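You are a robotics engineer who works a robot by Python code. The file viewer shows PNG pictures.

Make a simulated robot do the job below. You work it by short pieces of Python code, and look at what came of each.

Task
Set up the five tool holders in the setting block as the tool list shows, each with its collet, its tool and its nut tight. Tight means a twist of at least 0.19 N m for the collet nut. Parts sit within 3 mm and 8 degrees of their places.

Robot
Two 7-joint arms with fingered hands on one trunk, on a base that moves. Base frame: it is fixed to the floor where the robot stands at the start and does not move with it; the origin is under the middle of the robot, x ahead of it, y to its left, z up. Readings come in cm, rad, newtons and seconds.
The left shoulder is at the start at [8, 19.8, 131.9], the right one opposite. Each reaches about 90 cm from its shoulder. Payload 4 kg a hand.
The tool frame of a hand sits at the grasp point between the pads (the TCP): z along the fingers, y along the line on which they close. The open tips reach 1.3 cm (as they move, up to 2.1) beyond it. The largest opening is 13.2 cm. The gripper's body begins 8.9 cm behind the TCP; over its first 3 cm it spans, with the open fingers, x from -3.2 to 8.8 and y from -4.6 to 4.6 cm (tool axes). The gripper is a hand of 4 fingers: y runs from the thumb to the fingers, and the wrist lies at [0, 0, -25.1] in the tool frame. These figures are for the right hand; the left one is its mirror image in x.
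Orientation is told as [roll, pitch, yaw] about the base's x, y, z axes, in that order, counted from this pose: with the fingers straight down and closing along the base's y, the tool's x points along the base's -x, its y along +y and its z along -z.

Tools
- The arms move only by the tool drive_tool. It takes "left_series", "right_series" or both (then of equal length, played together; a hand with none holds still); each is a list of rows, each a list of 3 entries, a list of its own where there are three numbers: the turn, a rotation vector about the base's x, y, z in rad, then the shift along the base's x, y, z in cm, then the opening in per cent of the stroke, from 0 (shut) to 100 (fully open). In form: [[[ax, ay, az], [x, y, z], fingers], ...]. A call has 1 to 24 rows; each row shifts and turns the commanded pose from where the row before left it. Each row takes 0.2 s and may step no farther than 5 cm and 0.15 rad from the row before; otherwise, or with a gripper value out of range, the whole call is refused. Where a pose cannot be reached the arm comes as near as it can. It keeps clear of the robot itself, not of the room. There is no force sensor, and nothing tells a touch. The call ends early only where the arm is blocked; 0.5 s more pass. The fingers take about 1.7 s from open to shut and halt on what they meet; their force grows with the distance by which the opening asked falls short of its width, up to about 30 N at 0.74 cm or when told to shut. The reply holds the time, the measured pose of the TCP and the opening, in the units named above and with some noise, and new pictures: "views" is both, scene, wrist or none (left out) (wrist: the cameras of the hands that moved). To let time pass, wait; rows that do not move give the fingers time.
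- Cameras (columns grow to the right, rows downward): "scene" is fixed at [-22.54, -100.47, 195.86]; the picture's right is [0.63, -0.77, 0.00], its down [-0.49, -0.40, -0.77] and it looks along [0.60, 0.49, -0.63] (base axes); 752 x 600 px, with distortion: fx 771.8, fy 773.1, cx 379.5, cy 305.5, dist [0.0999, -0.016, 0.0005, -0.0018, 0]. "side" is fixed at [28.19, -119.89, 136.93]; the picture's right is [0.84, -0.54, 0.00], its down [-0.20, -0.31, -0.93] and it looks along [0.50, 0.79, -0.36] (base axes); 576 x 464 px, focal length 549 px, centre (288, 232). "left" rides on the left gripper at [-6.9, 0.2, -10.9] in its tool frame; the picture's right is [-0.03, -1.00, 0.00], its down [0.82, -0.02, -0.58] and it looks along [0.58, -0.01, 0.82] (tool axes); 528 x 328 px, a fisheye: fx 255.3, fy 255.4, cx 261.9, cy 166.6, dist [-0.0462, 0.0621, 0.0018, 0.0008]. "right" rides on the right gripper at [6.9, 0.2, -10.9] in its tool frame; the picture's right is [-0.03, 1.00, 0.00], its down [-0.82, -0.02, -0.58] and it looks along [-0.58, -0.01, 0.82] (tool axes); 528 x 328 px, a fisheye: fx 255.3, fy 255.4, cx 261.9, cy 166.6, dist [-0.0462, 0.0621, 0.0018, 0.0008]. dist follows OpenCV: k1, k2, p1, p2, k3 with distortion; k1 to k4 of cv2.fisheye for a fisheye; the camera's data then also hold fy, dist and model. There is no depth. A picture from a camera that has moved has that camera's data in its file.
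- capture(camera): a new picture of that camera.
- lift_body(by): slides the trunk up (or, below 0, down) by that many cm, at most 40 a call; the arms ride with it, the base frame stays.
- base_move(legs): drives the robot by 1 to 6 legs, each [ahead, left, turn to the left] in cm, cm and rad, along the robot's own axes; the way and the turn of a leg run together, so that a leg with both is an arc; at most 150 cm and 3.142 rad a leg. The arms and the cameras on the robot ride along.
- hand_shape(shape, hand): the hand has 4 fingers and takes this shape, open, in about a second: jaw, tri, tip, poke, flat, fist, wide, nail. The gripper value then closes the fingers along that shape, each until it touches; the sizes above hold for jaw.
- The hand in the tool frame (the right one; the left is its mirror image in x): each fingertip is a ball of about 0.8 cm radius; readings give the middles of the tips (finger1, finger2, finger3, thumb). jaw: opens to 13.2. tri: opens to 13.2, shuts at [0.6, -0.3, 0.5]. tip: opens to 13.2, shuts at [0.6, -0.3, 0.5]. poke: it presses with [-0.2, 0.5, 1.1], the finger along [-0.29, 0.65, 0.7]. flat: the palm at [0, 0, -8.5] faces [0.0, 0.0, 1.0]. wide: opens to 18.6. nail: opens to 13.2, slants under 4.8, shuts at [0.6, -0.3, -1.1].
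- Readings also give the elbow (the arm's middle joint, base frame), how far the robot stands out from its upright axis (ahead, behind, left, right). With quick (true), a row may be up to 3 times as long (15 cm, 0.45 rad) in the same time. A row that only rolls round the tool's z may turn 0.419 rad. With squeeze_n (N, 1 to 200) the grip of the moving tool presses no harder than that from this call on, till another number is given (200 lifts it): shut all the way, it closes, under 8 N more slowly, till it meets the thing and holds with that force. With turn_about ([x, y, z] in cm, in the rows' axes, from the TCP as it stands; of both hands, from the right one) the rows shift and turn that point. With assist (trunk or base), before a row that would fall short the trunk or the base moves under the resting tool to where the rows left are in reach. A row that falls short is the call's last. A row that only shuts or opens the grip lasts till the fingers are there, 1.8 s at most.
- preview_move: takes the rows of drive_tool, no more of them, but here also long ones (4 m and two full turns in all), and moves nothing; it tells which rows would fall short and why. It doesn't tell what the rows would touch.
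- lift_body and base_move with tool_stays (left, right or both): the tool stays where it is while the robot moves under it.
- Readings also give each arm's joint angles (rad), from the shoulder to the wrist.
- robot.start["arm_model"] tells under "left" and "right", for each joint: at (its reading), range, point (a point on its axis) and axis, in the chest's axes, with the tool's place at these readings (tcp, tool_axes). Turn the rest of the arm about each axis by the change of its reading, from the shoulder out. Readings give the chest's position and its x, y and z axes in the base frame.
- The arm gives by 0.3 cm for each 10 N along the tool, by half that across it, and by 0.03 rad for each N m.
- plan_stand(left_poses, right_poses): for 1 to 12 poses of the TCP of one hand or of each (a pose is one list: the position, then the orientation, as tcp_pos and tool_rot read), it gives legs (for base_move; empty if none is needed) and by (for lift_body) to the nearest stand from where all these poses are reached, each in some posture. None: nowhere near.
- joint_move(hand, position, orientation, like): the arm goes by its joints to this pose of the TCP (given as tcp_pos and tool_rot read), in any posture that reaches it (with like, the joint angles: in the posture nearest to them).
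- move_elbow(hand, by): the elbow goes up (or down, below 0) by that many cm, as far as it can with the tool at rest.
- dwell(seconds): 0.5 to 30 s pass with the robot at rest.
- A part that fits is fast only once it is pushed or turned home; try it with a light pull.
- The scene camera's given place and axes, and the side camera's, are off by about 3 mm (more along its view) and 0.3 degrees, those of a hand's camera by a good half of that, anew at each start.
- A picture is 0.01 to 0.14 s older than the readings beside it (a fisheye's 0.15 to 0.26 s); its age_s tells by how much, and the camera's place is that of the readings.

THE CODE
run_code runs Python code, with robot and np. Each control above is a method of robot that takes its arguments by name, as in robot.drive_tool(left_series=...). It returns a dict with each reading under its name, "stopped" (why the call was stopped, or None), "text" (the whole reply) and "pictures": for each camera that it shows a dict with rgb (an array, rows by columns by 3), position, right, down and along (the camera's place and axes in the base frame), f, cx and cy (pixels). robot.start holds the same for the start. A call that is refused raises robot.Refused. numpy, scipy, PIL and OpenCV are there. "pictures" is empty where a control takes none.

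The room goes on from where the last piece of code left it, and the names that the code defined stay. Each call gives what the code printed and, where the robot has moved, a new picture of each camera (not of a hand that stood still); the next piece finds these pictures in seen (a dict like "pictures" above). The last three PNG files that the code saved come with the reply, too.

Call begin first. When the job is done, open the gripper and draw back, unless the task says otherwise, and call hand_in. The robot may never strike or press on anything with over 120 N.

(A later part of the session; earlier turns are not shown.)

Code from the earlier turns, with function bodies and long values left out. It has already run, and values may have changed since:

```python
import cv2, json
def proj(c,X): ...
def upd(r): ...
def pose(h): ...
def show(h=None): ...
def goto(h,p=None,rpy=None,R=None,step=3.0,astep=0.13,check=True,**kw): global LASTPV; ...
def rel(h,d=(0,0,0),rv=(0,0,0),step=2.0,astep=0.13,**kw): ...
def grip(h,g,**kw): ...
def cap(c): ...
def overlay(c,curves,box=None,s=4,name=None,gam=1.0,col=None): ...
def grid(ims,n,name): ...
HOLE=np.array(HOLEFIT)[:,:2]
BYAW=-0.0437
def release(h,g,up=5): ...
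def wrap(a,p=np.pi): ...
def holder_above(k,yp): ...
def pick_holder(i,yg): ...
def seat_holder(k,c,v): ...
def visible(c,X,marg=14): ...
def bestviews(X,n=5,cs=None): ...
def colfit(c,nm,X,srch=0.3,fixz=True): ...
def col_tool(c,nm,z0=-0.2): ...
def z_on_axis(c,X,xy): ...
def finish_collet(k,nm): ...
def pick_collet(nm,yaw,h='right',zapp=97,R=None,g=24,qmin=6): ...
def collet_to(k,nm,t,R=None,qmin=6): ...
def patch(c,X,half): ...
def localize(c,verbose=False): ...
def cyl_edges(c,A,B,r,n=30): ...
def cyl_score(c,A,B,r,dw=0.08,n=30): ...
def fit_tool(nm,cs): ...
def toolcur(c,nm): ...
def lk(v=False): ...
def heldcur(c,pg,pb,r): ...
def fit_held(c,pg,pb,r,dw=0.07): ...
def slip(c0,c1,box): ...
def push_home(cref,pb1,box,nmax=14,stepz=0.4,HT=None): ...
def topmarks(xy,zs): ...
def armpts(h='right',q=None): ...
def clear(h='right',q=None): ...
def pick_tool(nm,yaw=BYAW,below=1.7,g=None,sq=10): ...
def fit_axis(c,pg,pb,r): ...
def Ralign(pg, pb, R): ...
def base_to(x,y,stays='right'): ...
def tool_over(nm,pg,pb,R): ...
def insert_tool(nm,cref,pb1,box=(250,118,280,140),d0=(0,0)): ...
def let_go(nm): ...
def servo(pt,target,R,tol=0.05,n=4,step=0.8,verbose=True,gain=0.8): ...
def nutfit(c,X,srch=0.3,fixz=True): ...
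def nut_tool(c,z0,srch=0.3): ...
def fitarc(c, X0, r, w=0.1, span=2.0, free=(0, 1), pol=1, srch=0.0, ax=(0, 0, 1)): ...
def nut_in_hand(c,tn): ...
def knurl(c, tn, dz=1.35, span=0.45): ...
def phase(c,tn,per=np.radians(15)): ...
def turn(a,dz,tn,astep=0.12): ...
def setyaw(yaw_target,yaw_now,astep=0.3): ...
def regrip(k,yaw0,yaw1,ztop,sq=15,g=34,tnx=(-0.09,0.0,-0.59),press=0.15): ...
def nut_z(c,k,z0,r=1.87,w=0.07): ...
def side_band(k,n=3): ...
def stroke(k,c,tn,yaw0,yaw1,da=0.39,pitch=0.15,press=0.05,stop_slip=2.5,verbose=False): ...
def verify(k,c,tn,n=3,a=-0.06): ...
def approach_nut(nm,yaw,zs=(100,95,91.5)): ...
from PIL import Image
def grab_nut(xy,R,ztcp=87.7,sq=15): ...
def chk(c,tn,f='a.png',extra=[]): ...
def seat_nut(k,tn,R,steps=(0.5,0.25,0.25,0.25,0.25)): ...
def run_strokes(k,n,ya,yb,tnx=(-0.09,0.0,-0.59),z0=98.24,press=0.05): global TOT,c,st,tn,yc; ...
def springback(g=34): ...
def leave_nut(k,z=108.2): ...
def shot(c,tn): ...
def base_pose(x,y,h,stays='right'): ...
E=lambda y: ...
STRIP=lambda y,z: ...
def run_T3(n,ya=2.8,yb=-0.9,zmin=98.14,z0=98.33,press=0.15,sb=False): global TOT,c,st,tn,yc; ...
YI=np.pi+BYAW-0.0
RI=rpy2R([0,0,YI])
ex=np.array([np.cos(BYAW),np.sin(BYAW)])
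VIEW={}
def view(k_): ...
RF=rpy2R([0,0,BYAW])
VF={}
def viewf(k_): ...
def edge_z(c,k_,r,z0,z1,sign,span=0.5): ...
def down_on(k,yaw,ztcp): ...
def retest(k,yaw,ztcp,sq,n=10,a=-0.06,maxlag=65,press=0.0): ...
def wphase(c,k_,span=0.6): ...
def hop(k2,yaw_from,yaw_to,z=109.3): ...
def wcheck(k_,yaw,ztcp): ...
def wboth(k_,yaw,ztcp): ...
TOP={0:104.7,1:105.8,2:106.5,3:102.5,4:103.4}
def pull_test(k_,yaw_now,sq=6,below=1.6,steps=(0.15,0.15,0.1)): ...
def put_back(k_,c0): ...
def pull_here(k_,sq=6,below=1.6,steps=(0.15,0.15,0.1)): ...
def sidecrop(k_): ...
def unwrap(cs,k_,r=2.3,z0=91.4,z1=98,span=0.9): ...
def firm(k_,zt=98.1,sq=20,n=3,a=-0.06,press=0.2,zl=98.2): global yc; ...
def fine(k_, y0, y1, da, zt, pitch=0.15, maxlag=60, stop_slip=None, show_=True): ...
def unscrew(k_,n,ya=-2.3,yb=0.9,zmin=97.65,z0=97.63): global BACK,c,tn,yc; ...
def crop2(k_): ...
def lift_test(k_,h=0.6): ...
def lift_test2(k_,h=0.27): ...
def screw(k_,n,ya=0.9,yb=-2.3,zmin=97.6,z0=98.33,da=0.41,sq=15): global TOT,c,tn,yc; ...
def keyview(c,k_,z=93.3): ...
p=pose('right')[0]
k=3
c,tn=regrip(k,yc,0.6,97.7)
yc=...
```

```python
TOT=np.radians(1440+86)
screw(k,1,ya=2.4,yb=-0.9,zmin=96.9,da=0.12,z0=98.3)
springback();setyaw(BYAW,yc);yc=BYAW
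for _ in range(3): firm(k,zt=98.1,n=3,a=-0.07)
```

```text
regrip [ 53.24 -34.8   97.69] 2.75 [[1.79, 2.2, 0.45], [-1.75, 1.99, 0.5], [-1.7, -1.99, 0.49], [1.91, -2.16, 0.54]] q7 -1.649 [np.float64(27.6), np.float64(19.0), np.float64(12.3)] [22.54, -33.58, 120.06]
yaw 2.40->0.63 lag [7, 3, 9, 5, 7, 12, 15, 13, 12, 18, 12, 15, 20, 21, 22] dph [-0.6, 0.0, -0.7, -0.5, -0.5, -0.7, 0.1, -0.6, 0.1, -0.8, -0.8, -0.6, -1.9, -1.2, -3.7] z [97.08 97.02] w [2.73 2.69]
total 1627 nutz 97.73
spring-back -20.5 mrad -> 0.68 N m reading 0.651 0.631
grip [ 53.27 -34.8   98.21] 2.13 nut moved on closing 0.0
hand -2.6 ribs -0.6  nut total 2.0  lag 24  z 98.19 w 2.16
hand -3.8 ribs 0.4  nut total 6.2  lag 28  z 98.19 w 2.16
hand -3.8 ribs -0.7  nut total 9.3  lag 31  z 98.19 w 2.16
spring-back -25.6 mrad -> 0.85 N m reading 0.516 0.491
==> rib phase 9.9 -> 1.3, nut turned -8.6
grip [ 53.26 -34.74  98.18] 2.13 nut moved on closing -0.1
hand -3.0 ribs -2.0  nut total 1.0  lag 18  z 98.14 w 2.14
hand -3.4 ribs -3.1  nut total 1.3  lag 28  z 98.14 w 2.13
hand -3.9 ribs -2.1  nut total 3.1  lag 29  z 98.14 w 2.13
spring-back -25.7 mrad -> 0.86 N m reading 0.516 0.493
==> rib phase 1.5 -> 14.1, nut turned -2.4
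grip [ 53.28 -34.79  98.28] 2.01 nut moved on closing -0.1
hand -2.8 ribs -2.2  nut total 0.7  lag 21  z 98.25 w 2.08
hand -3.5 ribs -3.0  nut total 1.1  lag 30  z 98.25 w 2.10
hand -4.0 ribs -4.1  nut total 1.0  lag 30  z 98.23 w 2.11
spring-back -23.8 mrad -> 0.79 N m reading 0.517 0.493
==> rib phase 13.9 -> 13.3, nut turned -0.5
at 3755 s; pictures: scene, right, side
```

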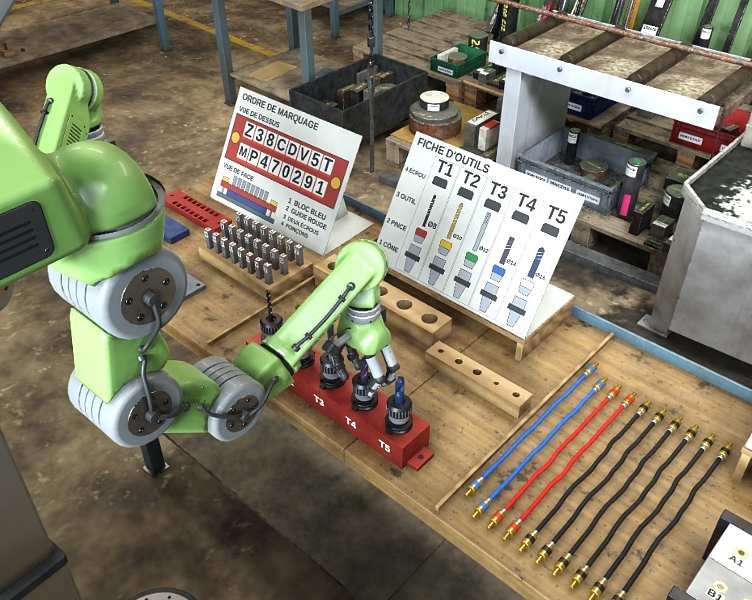

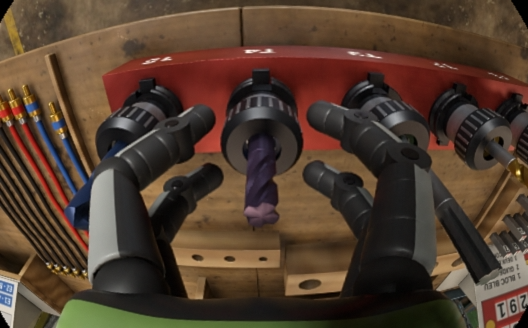

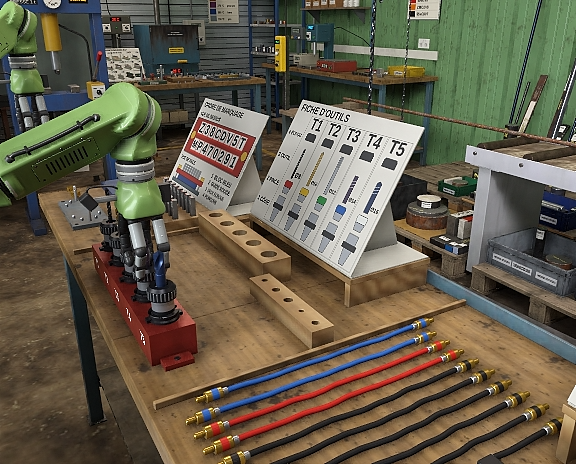

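```python
hop(4,yc,0.6,z=108.5);k=4;yc=0.6
base_to(5,-22)
c=down_on(k,yc,97.1)
c,tn=regrip(k,yc,0.6,97.7)
yc,L=fine(k,yc,0.9,0.05,97.7)
yc,L=fine(k,yc,2.2,0.22,97.7)
yc,L=fine(k,yc,0.85,0.15,97.73,maxlag=25)
yc,L=fine(k,yc,0.25,0.03,97.7,maxlag=22)
if abs(yc-0.25)<0.01: yc,L=fine(k,yc,-0.9,0.12,97.68,maxlag=25,stop_slip=2.5)
print(yc)
```

```text
base [5.33, -22.2, 0.0] chest [5.24, -21.86, 142.93] [np.float64(28.7), np.float64(22.5), np.float64(22.3)]
at [ 52.92 -43.25  97.18] [np.float64(26.4), np.float64(17.9), np.float64(13.1)]
regrip [ 52.97 -43.17  97.73] 2.89 [[1.76, 2.06, 0.45], [-1.79, 2.19, 0.49], [-1.8, -2.1, 0.28], [1.9, -2.0, 0.38]] q7 0.04 [np.float64(26.4), np.float64(17.9), np.float64(13.1)] [22.55, -41.97, 116.94]
yaw 0.60->0.90 lag [1, -13, -14, -9, -13, -10] dph [0.6, 1.9, 0.3, -0.4, -0.7, 0.3] z [97.13 97.14] w [2.79 2.76]
yaw 0.90->2.20 lag [10, 8, 10, 9, 5, 12] dph [-0.7, -0.6, -0.3, 0.2, -0.3, -0.1] z [97.14 97.14] w [2.76 2.76]
yaw 2.20->0.85 lag [-3, 2, 2, -6, -2, -2, 4, 4, 5] dph [1.3, 0.5, 0.4, -0.6, -0.0, 0.3, -0.8, 0.0, -0.5] z [97.19 97.15] w [2.77 2.77]
yaw 0.85->0.25 lag [1, -2, 2, -1, -8, -9, 0, 1, 8, -5, -5, -3, -5, -7, -4, -12, -6, -2, -1, -5] dph [0.1, 0.9, -0.6, 0.3, 1.1, -0.1, -1.0, -1.0, -0.2, 1.2, -0.2, -0.3, -0.0, 0.3, -0.0, -0.4, 0.3, -0.7, 0.2, -0.2] z [97.12 97.08] w [2.77 2.83]
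yaw 0.25->-0.90 lag [-5, 1, -1, 2, 3, -3, -4, 0, 3, -4] dph [0.5, -0.2, 0.2, -0.6, 0.2, 0.2, -1.3, 0.7, -0.4, 0.3] z [97.1 97.1] w [2.85 2.85]
-0.8999999999999999
at 3843 s; pictures: scene, right, left, side
```

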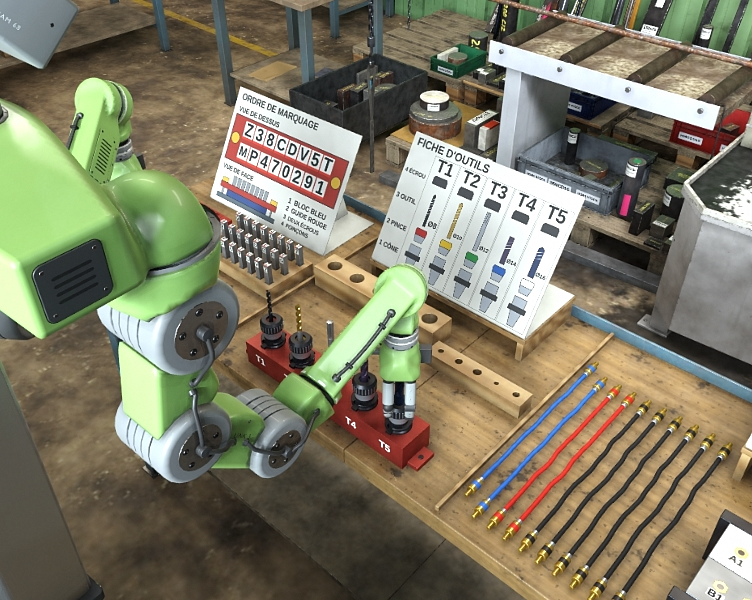

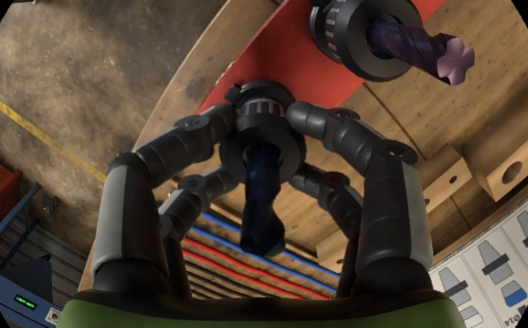

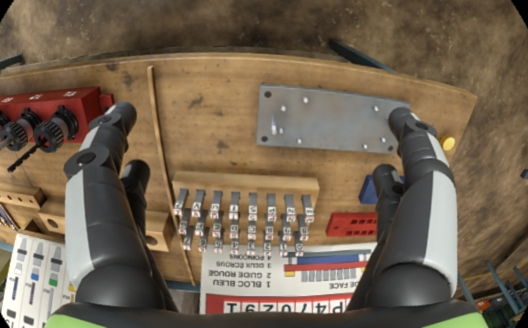

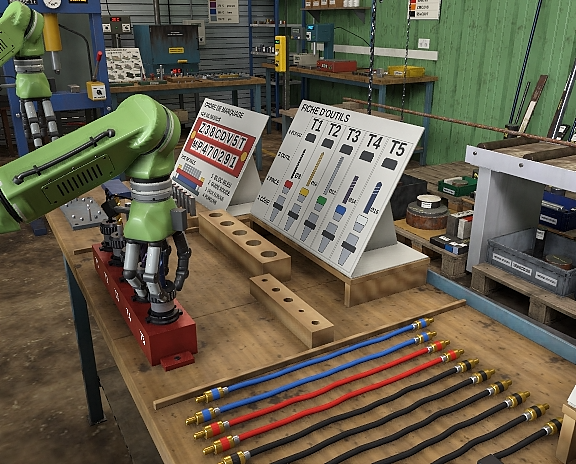

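```python
TOT=np.radians(1450+86)
screw(k,1,ya=2.4,yb=-0.9,zmin=96.9,da=0.12,z0=98.3)
springback();setyaw(BYAW,yc);yc=BYAW
for _ in range(3): firm(k,zt=98.1,n=3,a=-0.07)
```

```text
regrip [ 52.94 -43.21  97.53] 2.68 [[1.8, 2.02, 0.43], [-1.83, 2.25, 0.56], [-1.87, -2.13, 0.52], [1.85, -1.87, 0.59]] q7 -1.649 [np.float64(27.7), np.float64(19.1), np.float64(13.5)] [21.94, -41.92, 119.51]
yaw 2.40->0.28 lag [6, 11, 12, 8, 13, 13, 14, 14, 19, 18, 23, 21, 22, 23, 28, 27, 29, 33] dph [-0.7, 0.1, 0.1, 0.4, -0.2, 0.1, -0.8, -0.3, -0.5, -1.4, -0.5, -0.4, -1.2, -0.6, -1.7, -1.3, -0.9, -1.5] z [96.93 96.97] w [2.63 2.71]
total 1658 nutz 97.67
spring-back -24.8 mrad -> 0.83 N m reading 0.304 0.279
grip [ 52.9  -43.24  98.26] 1.79 nut moved on closing -0.4
hand -3.0 ribs -3.0  nut total 0.1  lag 17  z 98.24 w 1.79
hand -4.1 ribs -3.4  nut total 0.8  lag 15  z 98.25 w 1.77
hand -3.7 ribs -3.1  nut total 1.3  lag 21  z 98.26 w 1.78
spring-back -25.4 mrad -> 0.85 N m reading 0.514 0.487
==> rib phase 8.2 -> 8.2, nut turned 0.0
grip [ 52.86 -43.3   98.19] 1.78 nut moved on closing -0.1
hand -2.9 ribs -1.4  nut total 1.5  lag 20  z 98.19 w 1.79
hand -4.1 ribs -4.2  nut total 1.3  lag 19  z 98.16 w 1.73
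hand -3.6 ribs -3.0  nut total 1.9  lag 25  z 98.18 w 1.67
spring-back -26.0 mrad -> 0.87 N m reading 0.516 0.487
==> rib phase 8.0 -> 8.8, nut turned 0.8
grip [ 52.85 -43.26  98.28] 2.07 nut moved on closing 0.4
hand -3.3 ribs -2.8  nut total 0.5  lag 13  z 98.30 w 1.91
hand -3.5 ribs -3.5  nut total 0.5  lag 21  z 98.28 w 1.88
hand -4.0 ribs -4.8  nut total -0.3  lag 22  z 98.25 w 1.65
spring-back -18.4 mrad -> 0.61 N m reading 0.509 0.489
==> rib phase 8.8 -> 7.6, nut turned -1.2
at 3933 s; pictures: scene, right, side
```

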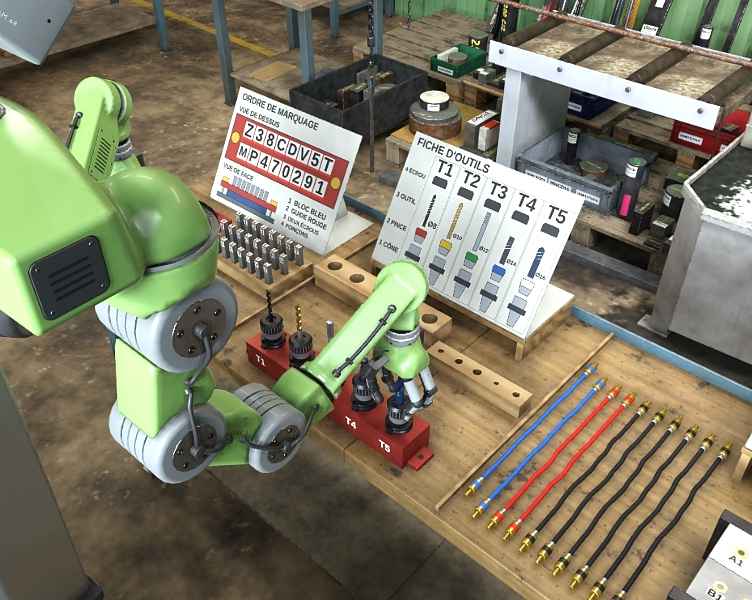

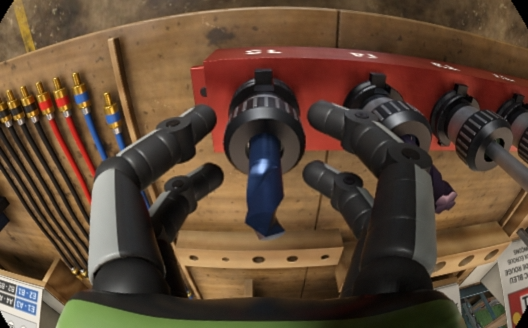

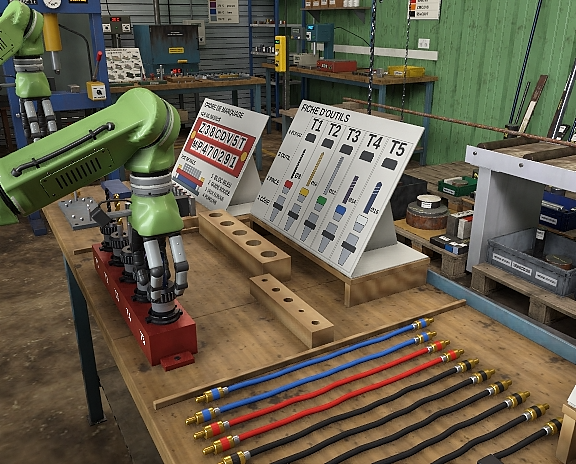

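```python
p=pose('right')[0];rel('right',[0,0,3],step=1);rel('right',[0,0,109-p[2]-3],step=2)
goto('right',np.r_[HOLE[4]+10*ex,109.2],R=RF,step=2)
base_to(-3,-16);grip('right',100)
goto('right',np.r_[HOLE[4]-9*ex,109.0],R=RF,step=2)
base_to(-3,-12)
for k_ in (4,3,2,1,0): viewf(k_)
p=pose('right')[0];goto('right',[p[0],p[1],109.3],R=RF,step=2)
goto('right',np.r_[HOLE[0]+3*ex+[0,0],109.3],R=RF,step=2)
base_to(5,-5)
goto('right',np.r_[HOLE[0]+10*ex,109.0],R=RF,step=2);setyaw(YI,BYAW)
for k_ in range(5): view(k_)
for k_ in range(5):
    o=[]
    for V in (VIEW,VF):
        a=np.mean([edge_z(c,k_,1.75,92.7,94.2,+1) for c in V[k_]]);b=np.mean([edge_z(c,k_,2.2,95.0,95.9,-1) for c in V[k_]]);o+=[a,b,b-a]
    print('T%d'%(k_+1),np.round(o,2),'gap %.3f'%((o[2]+o[5])/2),'nut bottom %.3f'%((o[1]+o[4])/2),'flange %.3f'%((o[0]+o[3])/2))
ims=[]
for k_ in range(5):
    c=VF[k_][0];u=proj(c,np.r_[HOLE[k_],97])
    ims.append(overlay(c,[],(int(u[0]-48),int(u[1]-100),int(u[0]+48),int(u[1]+70)),4,gam=0.6).copy())
grid(ims,5,'a.png')
```

```text
base [-3.22, -15.83, 0.001] chest [-2.95, -15.59, 142.85] [np.float64(24.9), np.float64(20.3), np.float64(21.2)]
goto err [0.18 0.14 0.3 ]
base [-3.27, -11.61, -0.01] chest [-2.76, -11.68, 142.9] [np.float64(34.7), np.float64(28.6), np.float64(26.6)]
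4 [-0.03  0.07 -0.05] 26 [np.float64(33.3), np.float64(25.1), np.float64(17.7)]
3 [ 0.13 -0.07 -0.05] 9 [np.float64(33.2), np.float64(24.6), np.float64(16.4)]
2 [-0.05 -0.1  -0.  ] 14 [np.float64(32.4), np.float64(23.6), np.float64(14.8)]
goto err [-0.19  0.27 -0.09]
1 [-0.04  0.21  0.02] 6 [np.float64(30.6), np.float64(22.5), np.float64(15.4)]
0 [0.13 0.02 0.04] 10 [np.float64(28.6), np.float64(21.5), np.float64(16.6)]
base [5.13, -5.17, -0.009] chest [5.45, -4.95, 142.88] [np.float64(22.5), np.float64(17.7), np.float64(18.6)]
0 [ 0.07 -0.09 -0.16] 68 [np.float64(20.0), np.float64(12.8), np.float64(12.3)]
1 [ 0.14 -0.06 -0.03] 96 [np.float64(20.0), np.float64(12.8), np.float64(11.6)]
2 [ 0.16 -0.2  -0.06] 105 [np.float64(19.8), np.float64(12.0), np.float64(10.7)]
3 [0.08 0.03 0.15] 105 [np.float64(19.6), np.float64(12.5), np.float64(11.8)]
4 [-0.03 -0.15 -0.03] 89 [np.float64(19.9), np.float64(14.5), np.float64(14.3)]
T1 [93.57 95.37  1.79 93.66 95.45  1.79] gap 1.791 nut bottom 95.406 flange 93.615
T2 [93.62 95.42  1.8  93.6  95.42  1.82] gap 1.809 nut bottom 95.423 flange 93.614
T3 [93.51 95.31  1.8  93.71 95.52  1.81] gap 1.804 nut bottom 95.413 flange 93.609
T4 [93.51 95.31  1.8  93.73 95.54  1.81] gap 1.807 nut bottom 95.426 flange 93.619
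T5 [93.53 95.33  1.8  93.7  95.49  1.79] gap 1.798 nut bottom 95.413 flange 93.614
at 3985 s; pictures: scene, right, left, side, a.png
```

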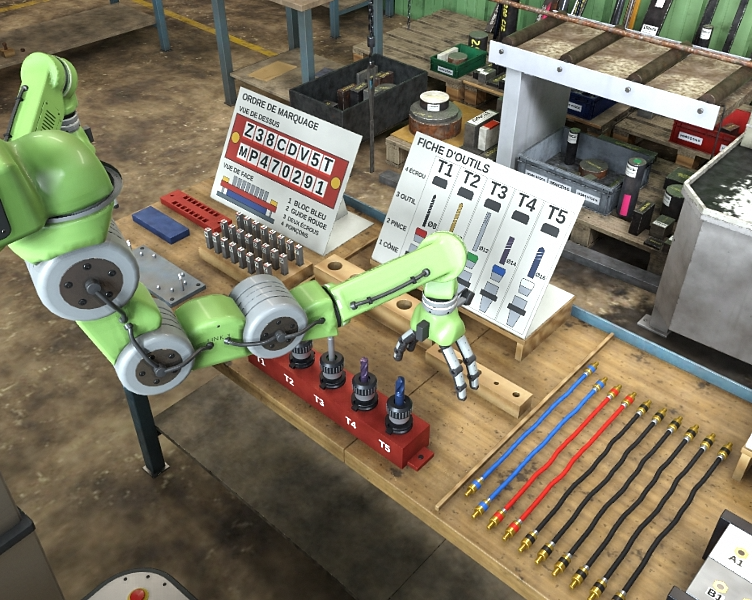

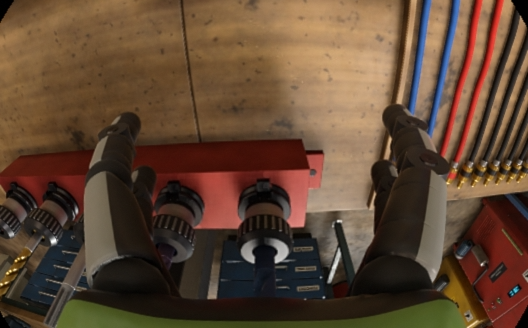

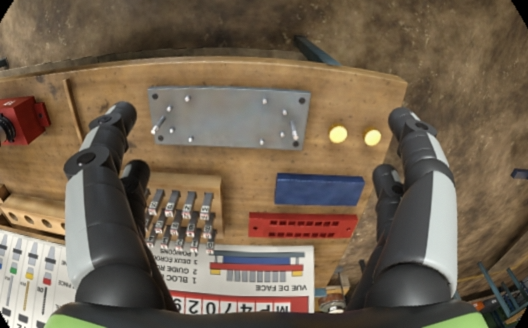

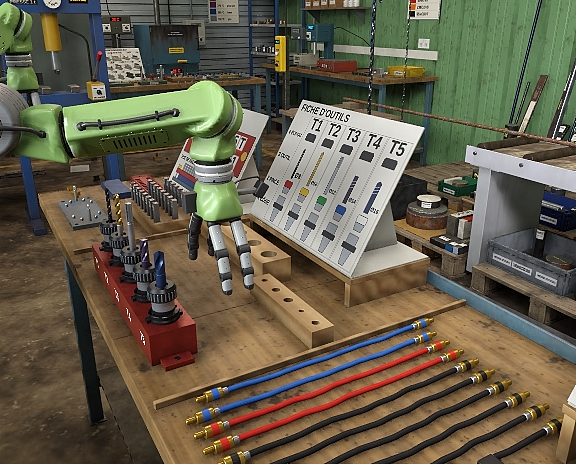

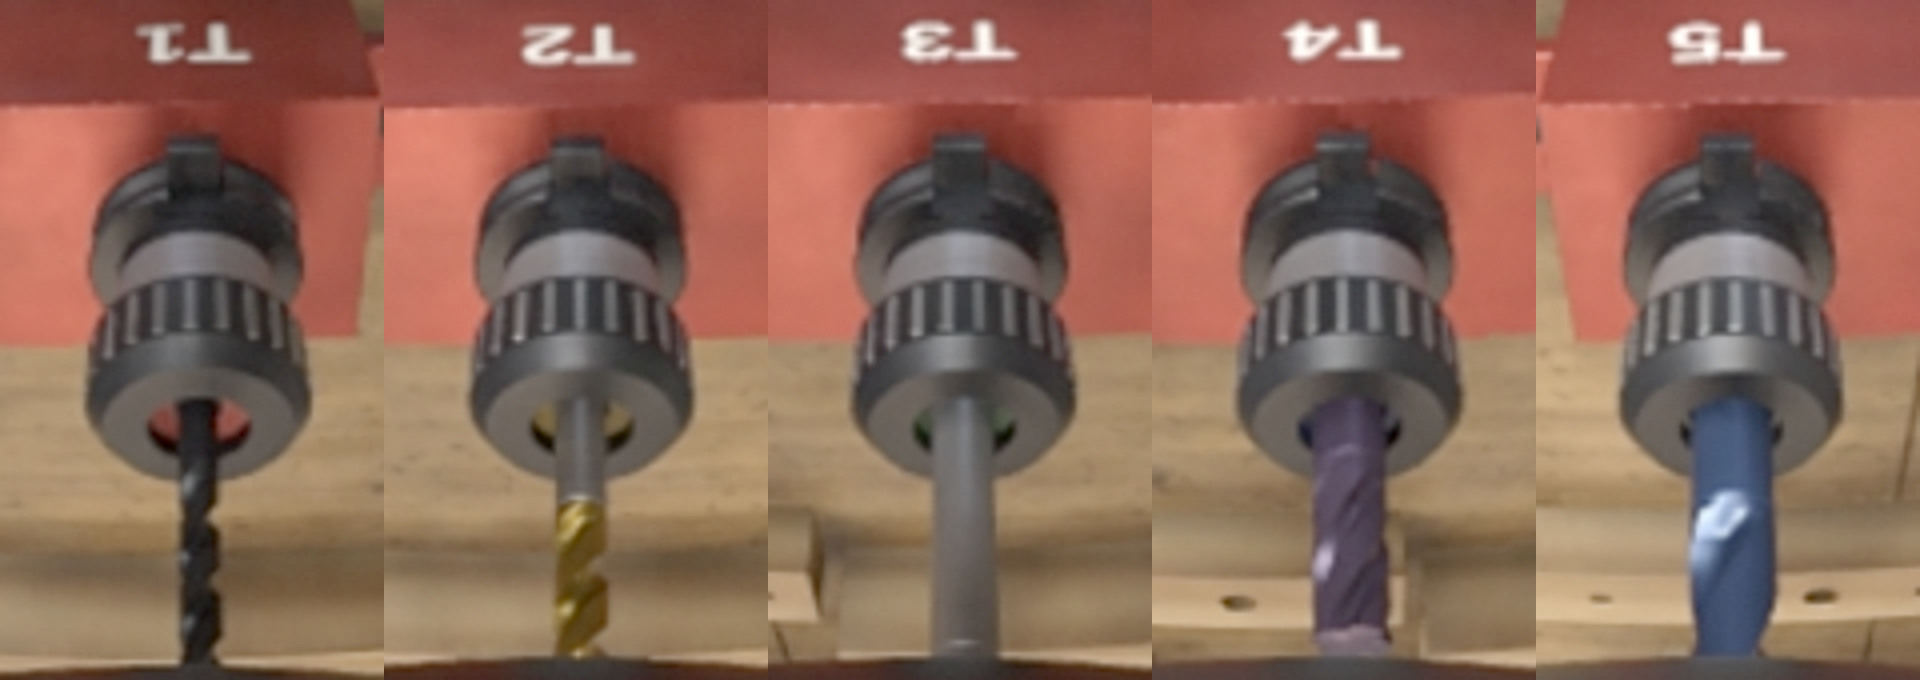

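```python
p=pose('right')[0];goto('right',[p[0],p[1],109.4],R=RI,step=2);setyaw(BYAW,YI)
goto('right',[63,-52,110],R=RF,step=2)
base_to(5,-20)
goto('right',[62,-56,113],R=RF,step=2)
base_to(-25,-20,stays=None);base_to(-25,10,stays=None)
upd(robot.dwell(seconds=3));show()
sd=cap('side');sc=cap('scene')
marks=[np.array([[HOLE[k_][0]+d*0.84,HOLE[k_][1]-d*0.54,TOP[k_]] for d in (-1.5,1.5)]) for k_ in range(5)]
a=overlay(sd,marks,(80,180,210,370),5,gam=0.8)
b=cv2.resize(sc['rgb'][125:345,365:595],None,fx=950/220,fy=950/220,interpolation=cv2.INTER_CUBIC)
Image.fromarray(np.hstack([a,b[:a.shape[0]]])).save('a.png')
s0=robot.start['pictures']['scene']['rgb'];Image.fromarray(np.hstack([s0,sc['rgb']])).save('b.png')
```

```text
base [4.75, -20.12, -0.005] chest [5.5, -19.96, 142.96] [np.float64(21.0), np.float64(18.3), np.float64(19.3)]
goto err [0.21 0.24 0.01]
base [-24.59, -19.8, -0.005] chest [-24.44, -19.86, 142.99] [np.float64(46.8), np.float64(40.4), np.float64(37.4)]
base [-25.17, 9.78, -0.005] chest [-24.57, 9.39, 143.03] [np.float64(46.8), np.float64(39.3), np.float64(33.3)]
left [18.05, 52.49, 110.66] [0.004, 0.003, 3.136] w 13.19 q [0.592, -0.244, 1.478, 0.829, 1.861, 2.85, -0.307] elb [-6.15, 36.46, 124.67]
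right [31.9, -26.35, 112.93] [0.001, -0.001, -0.04] w 13.15 q [0.318, 0.33, 1.04, 0.682, 1.878, 2.827, 0.026] elb [4.26, -16.99, 127.53]
t 4006.3 base [-25.17, 9.81, -0.003] chest [-24.8, 9.73, 143.0] trunk [-84.0, 0.0]
at 4006 s; pictures: scene, right, left, side, a.png, b.png
```

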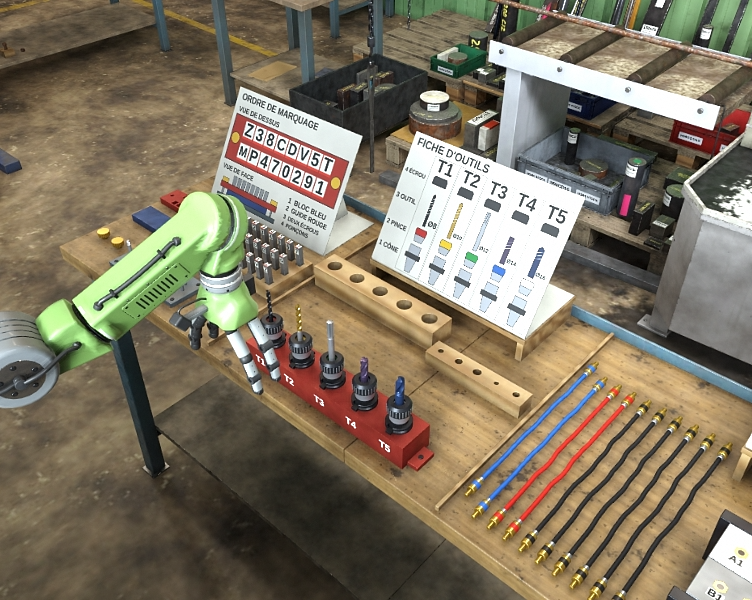

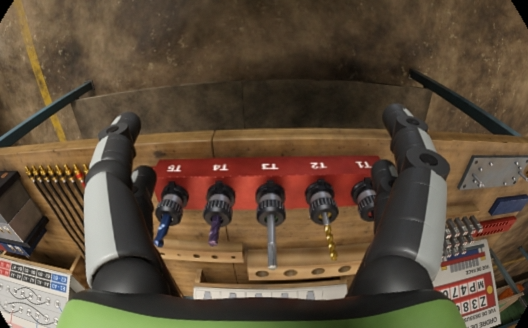

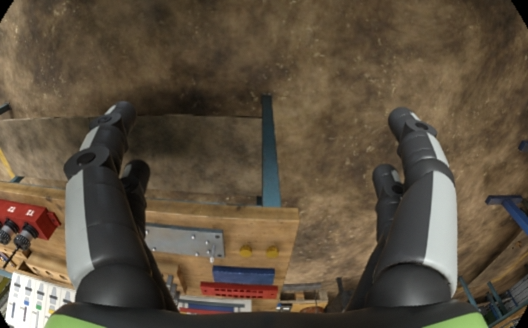

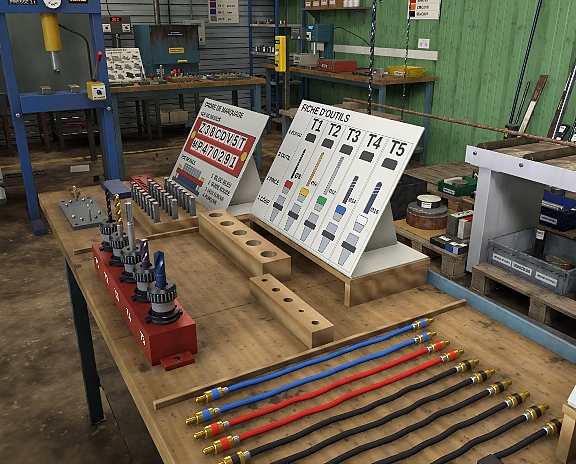

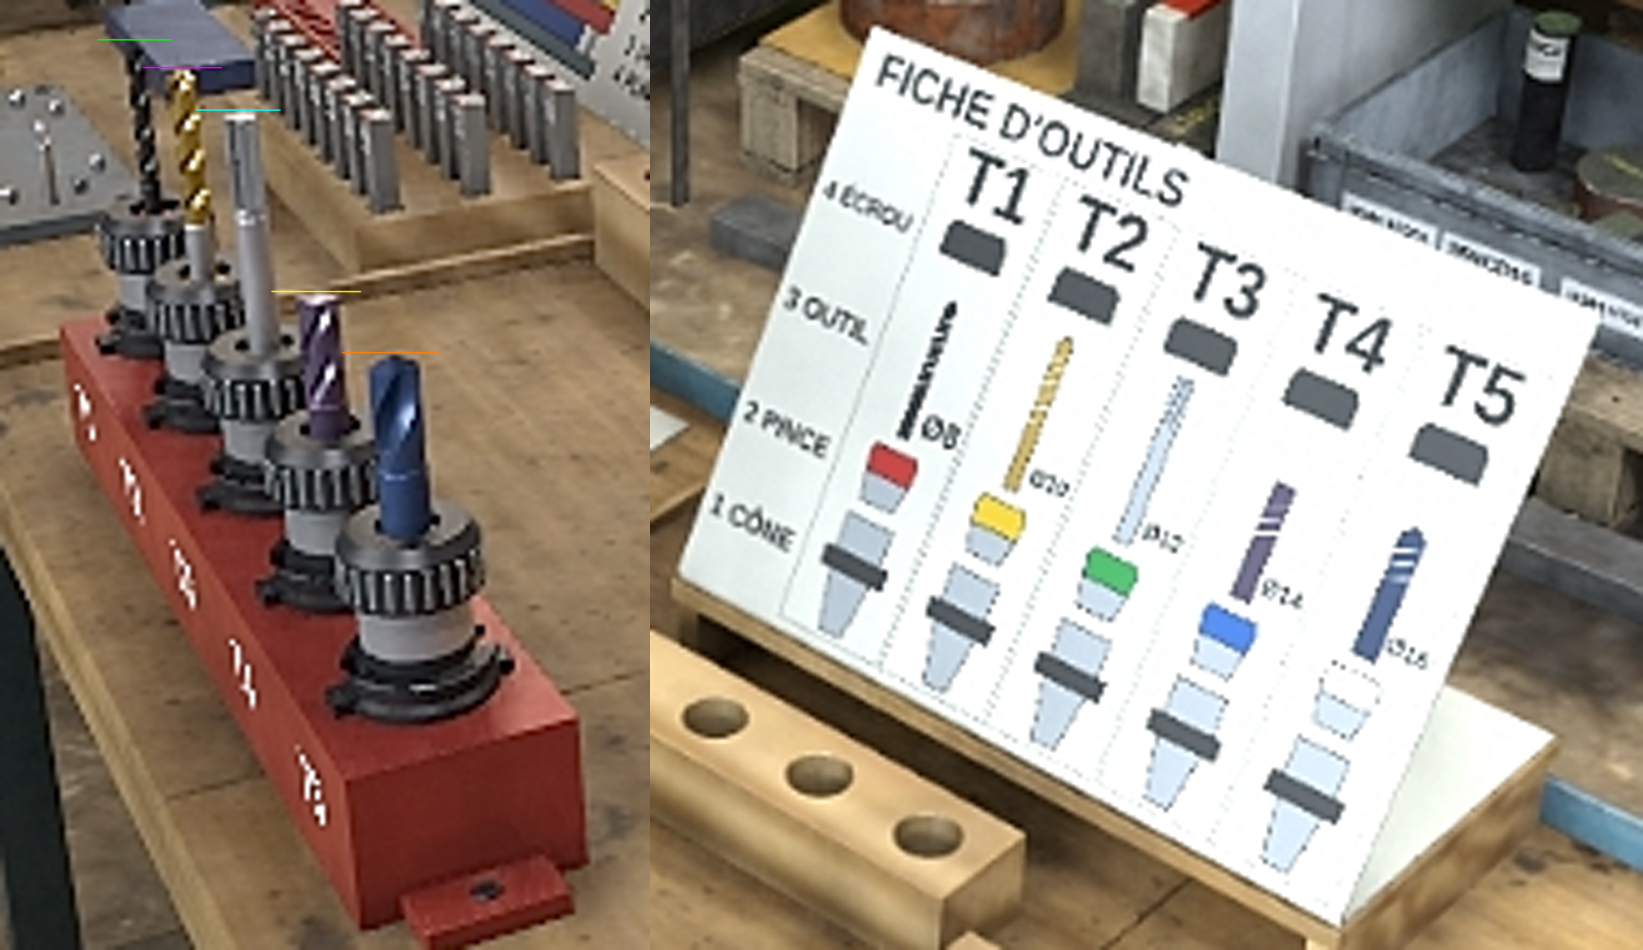

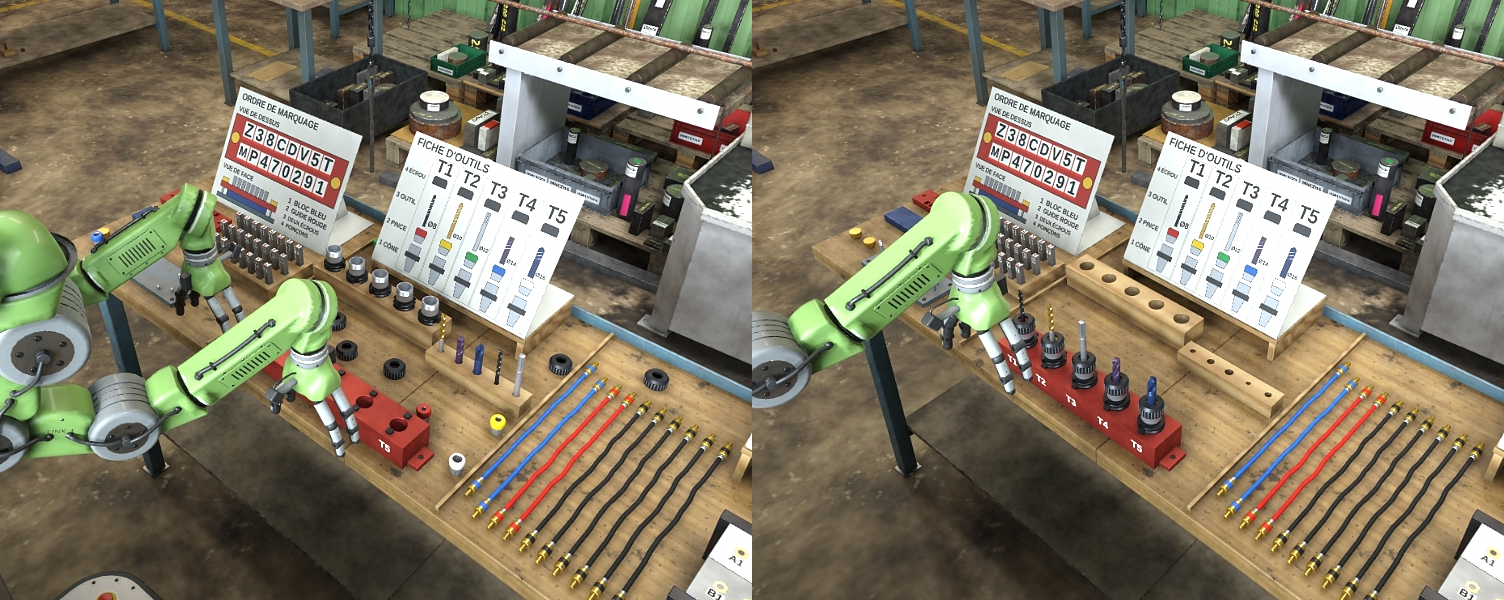

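Request:
hand_in()

```text
Handed in.
```

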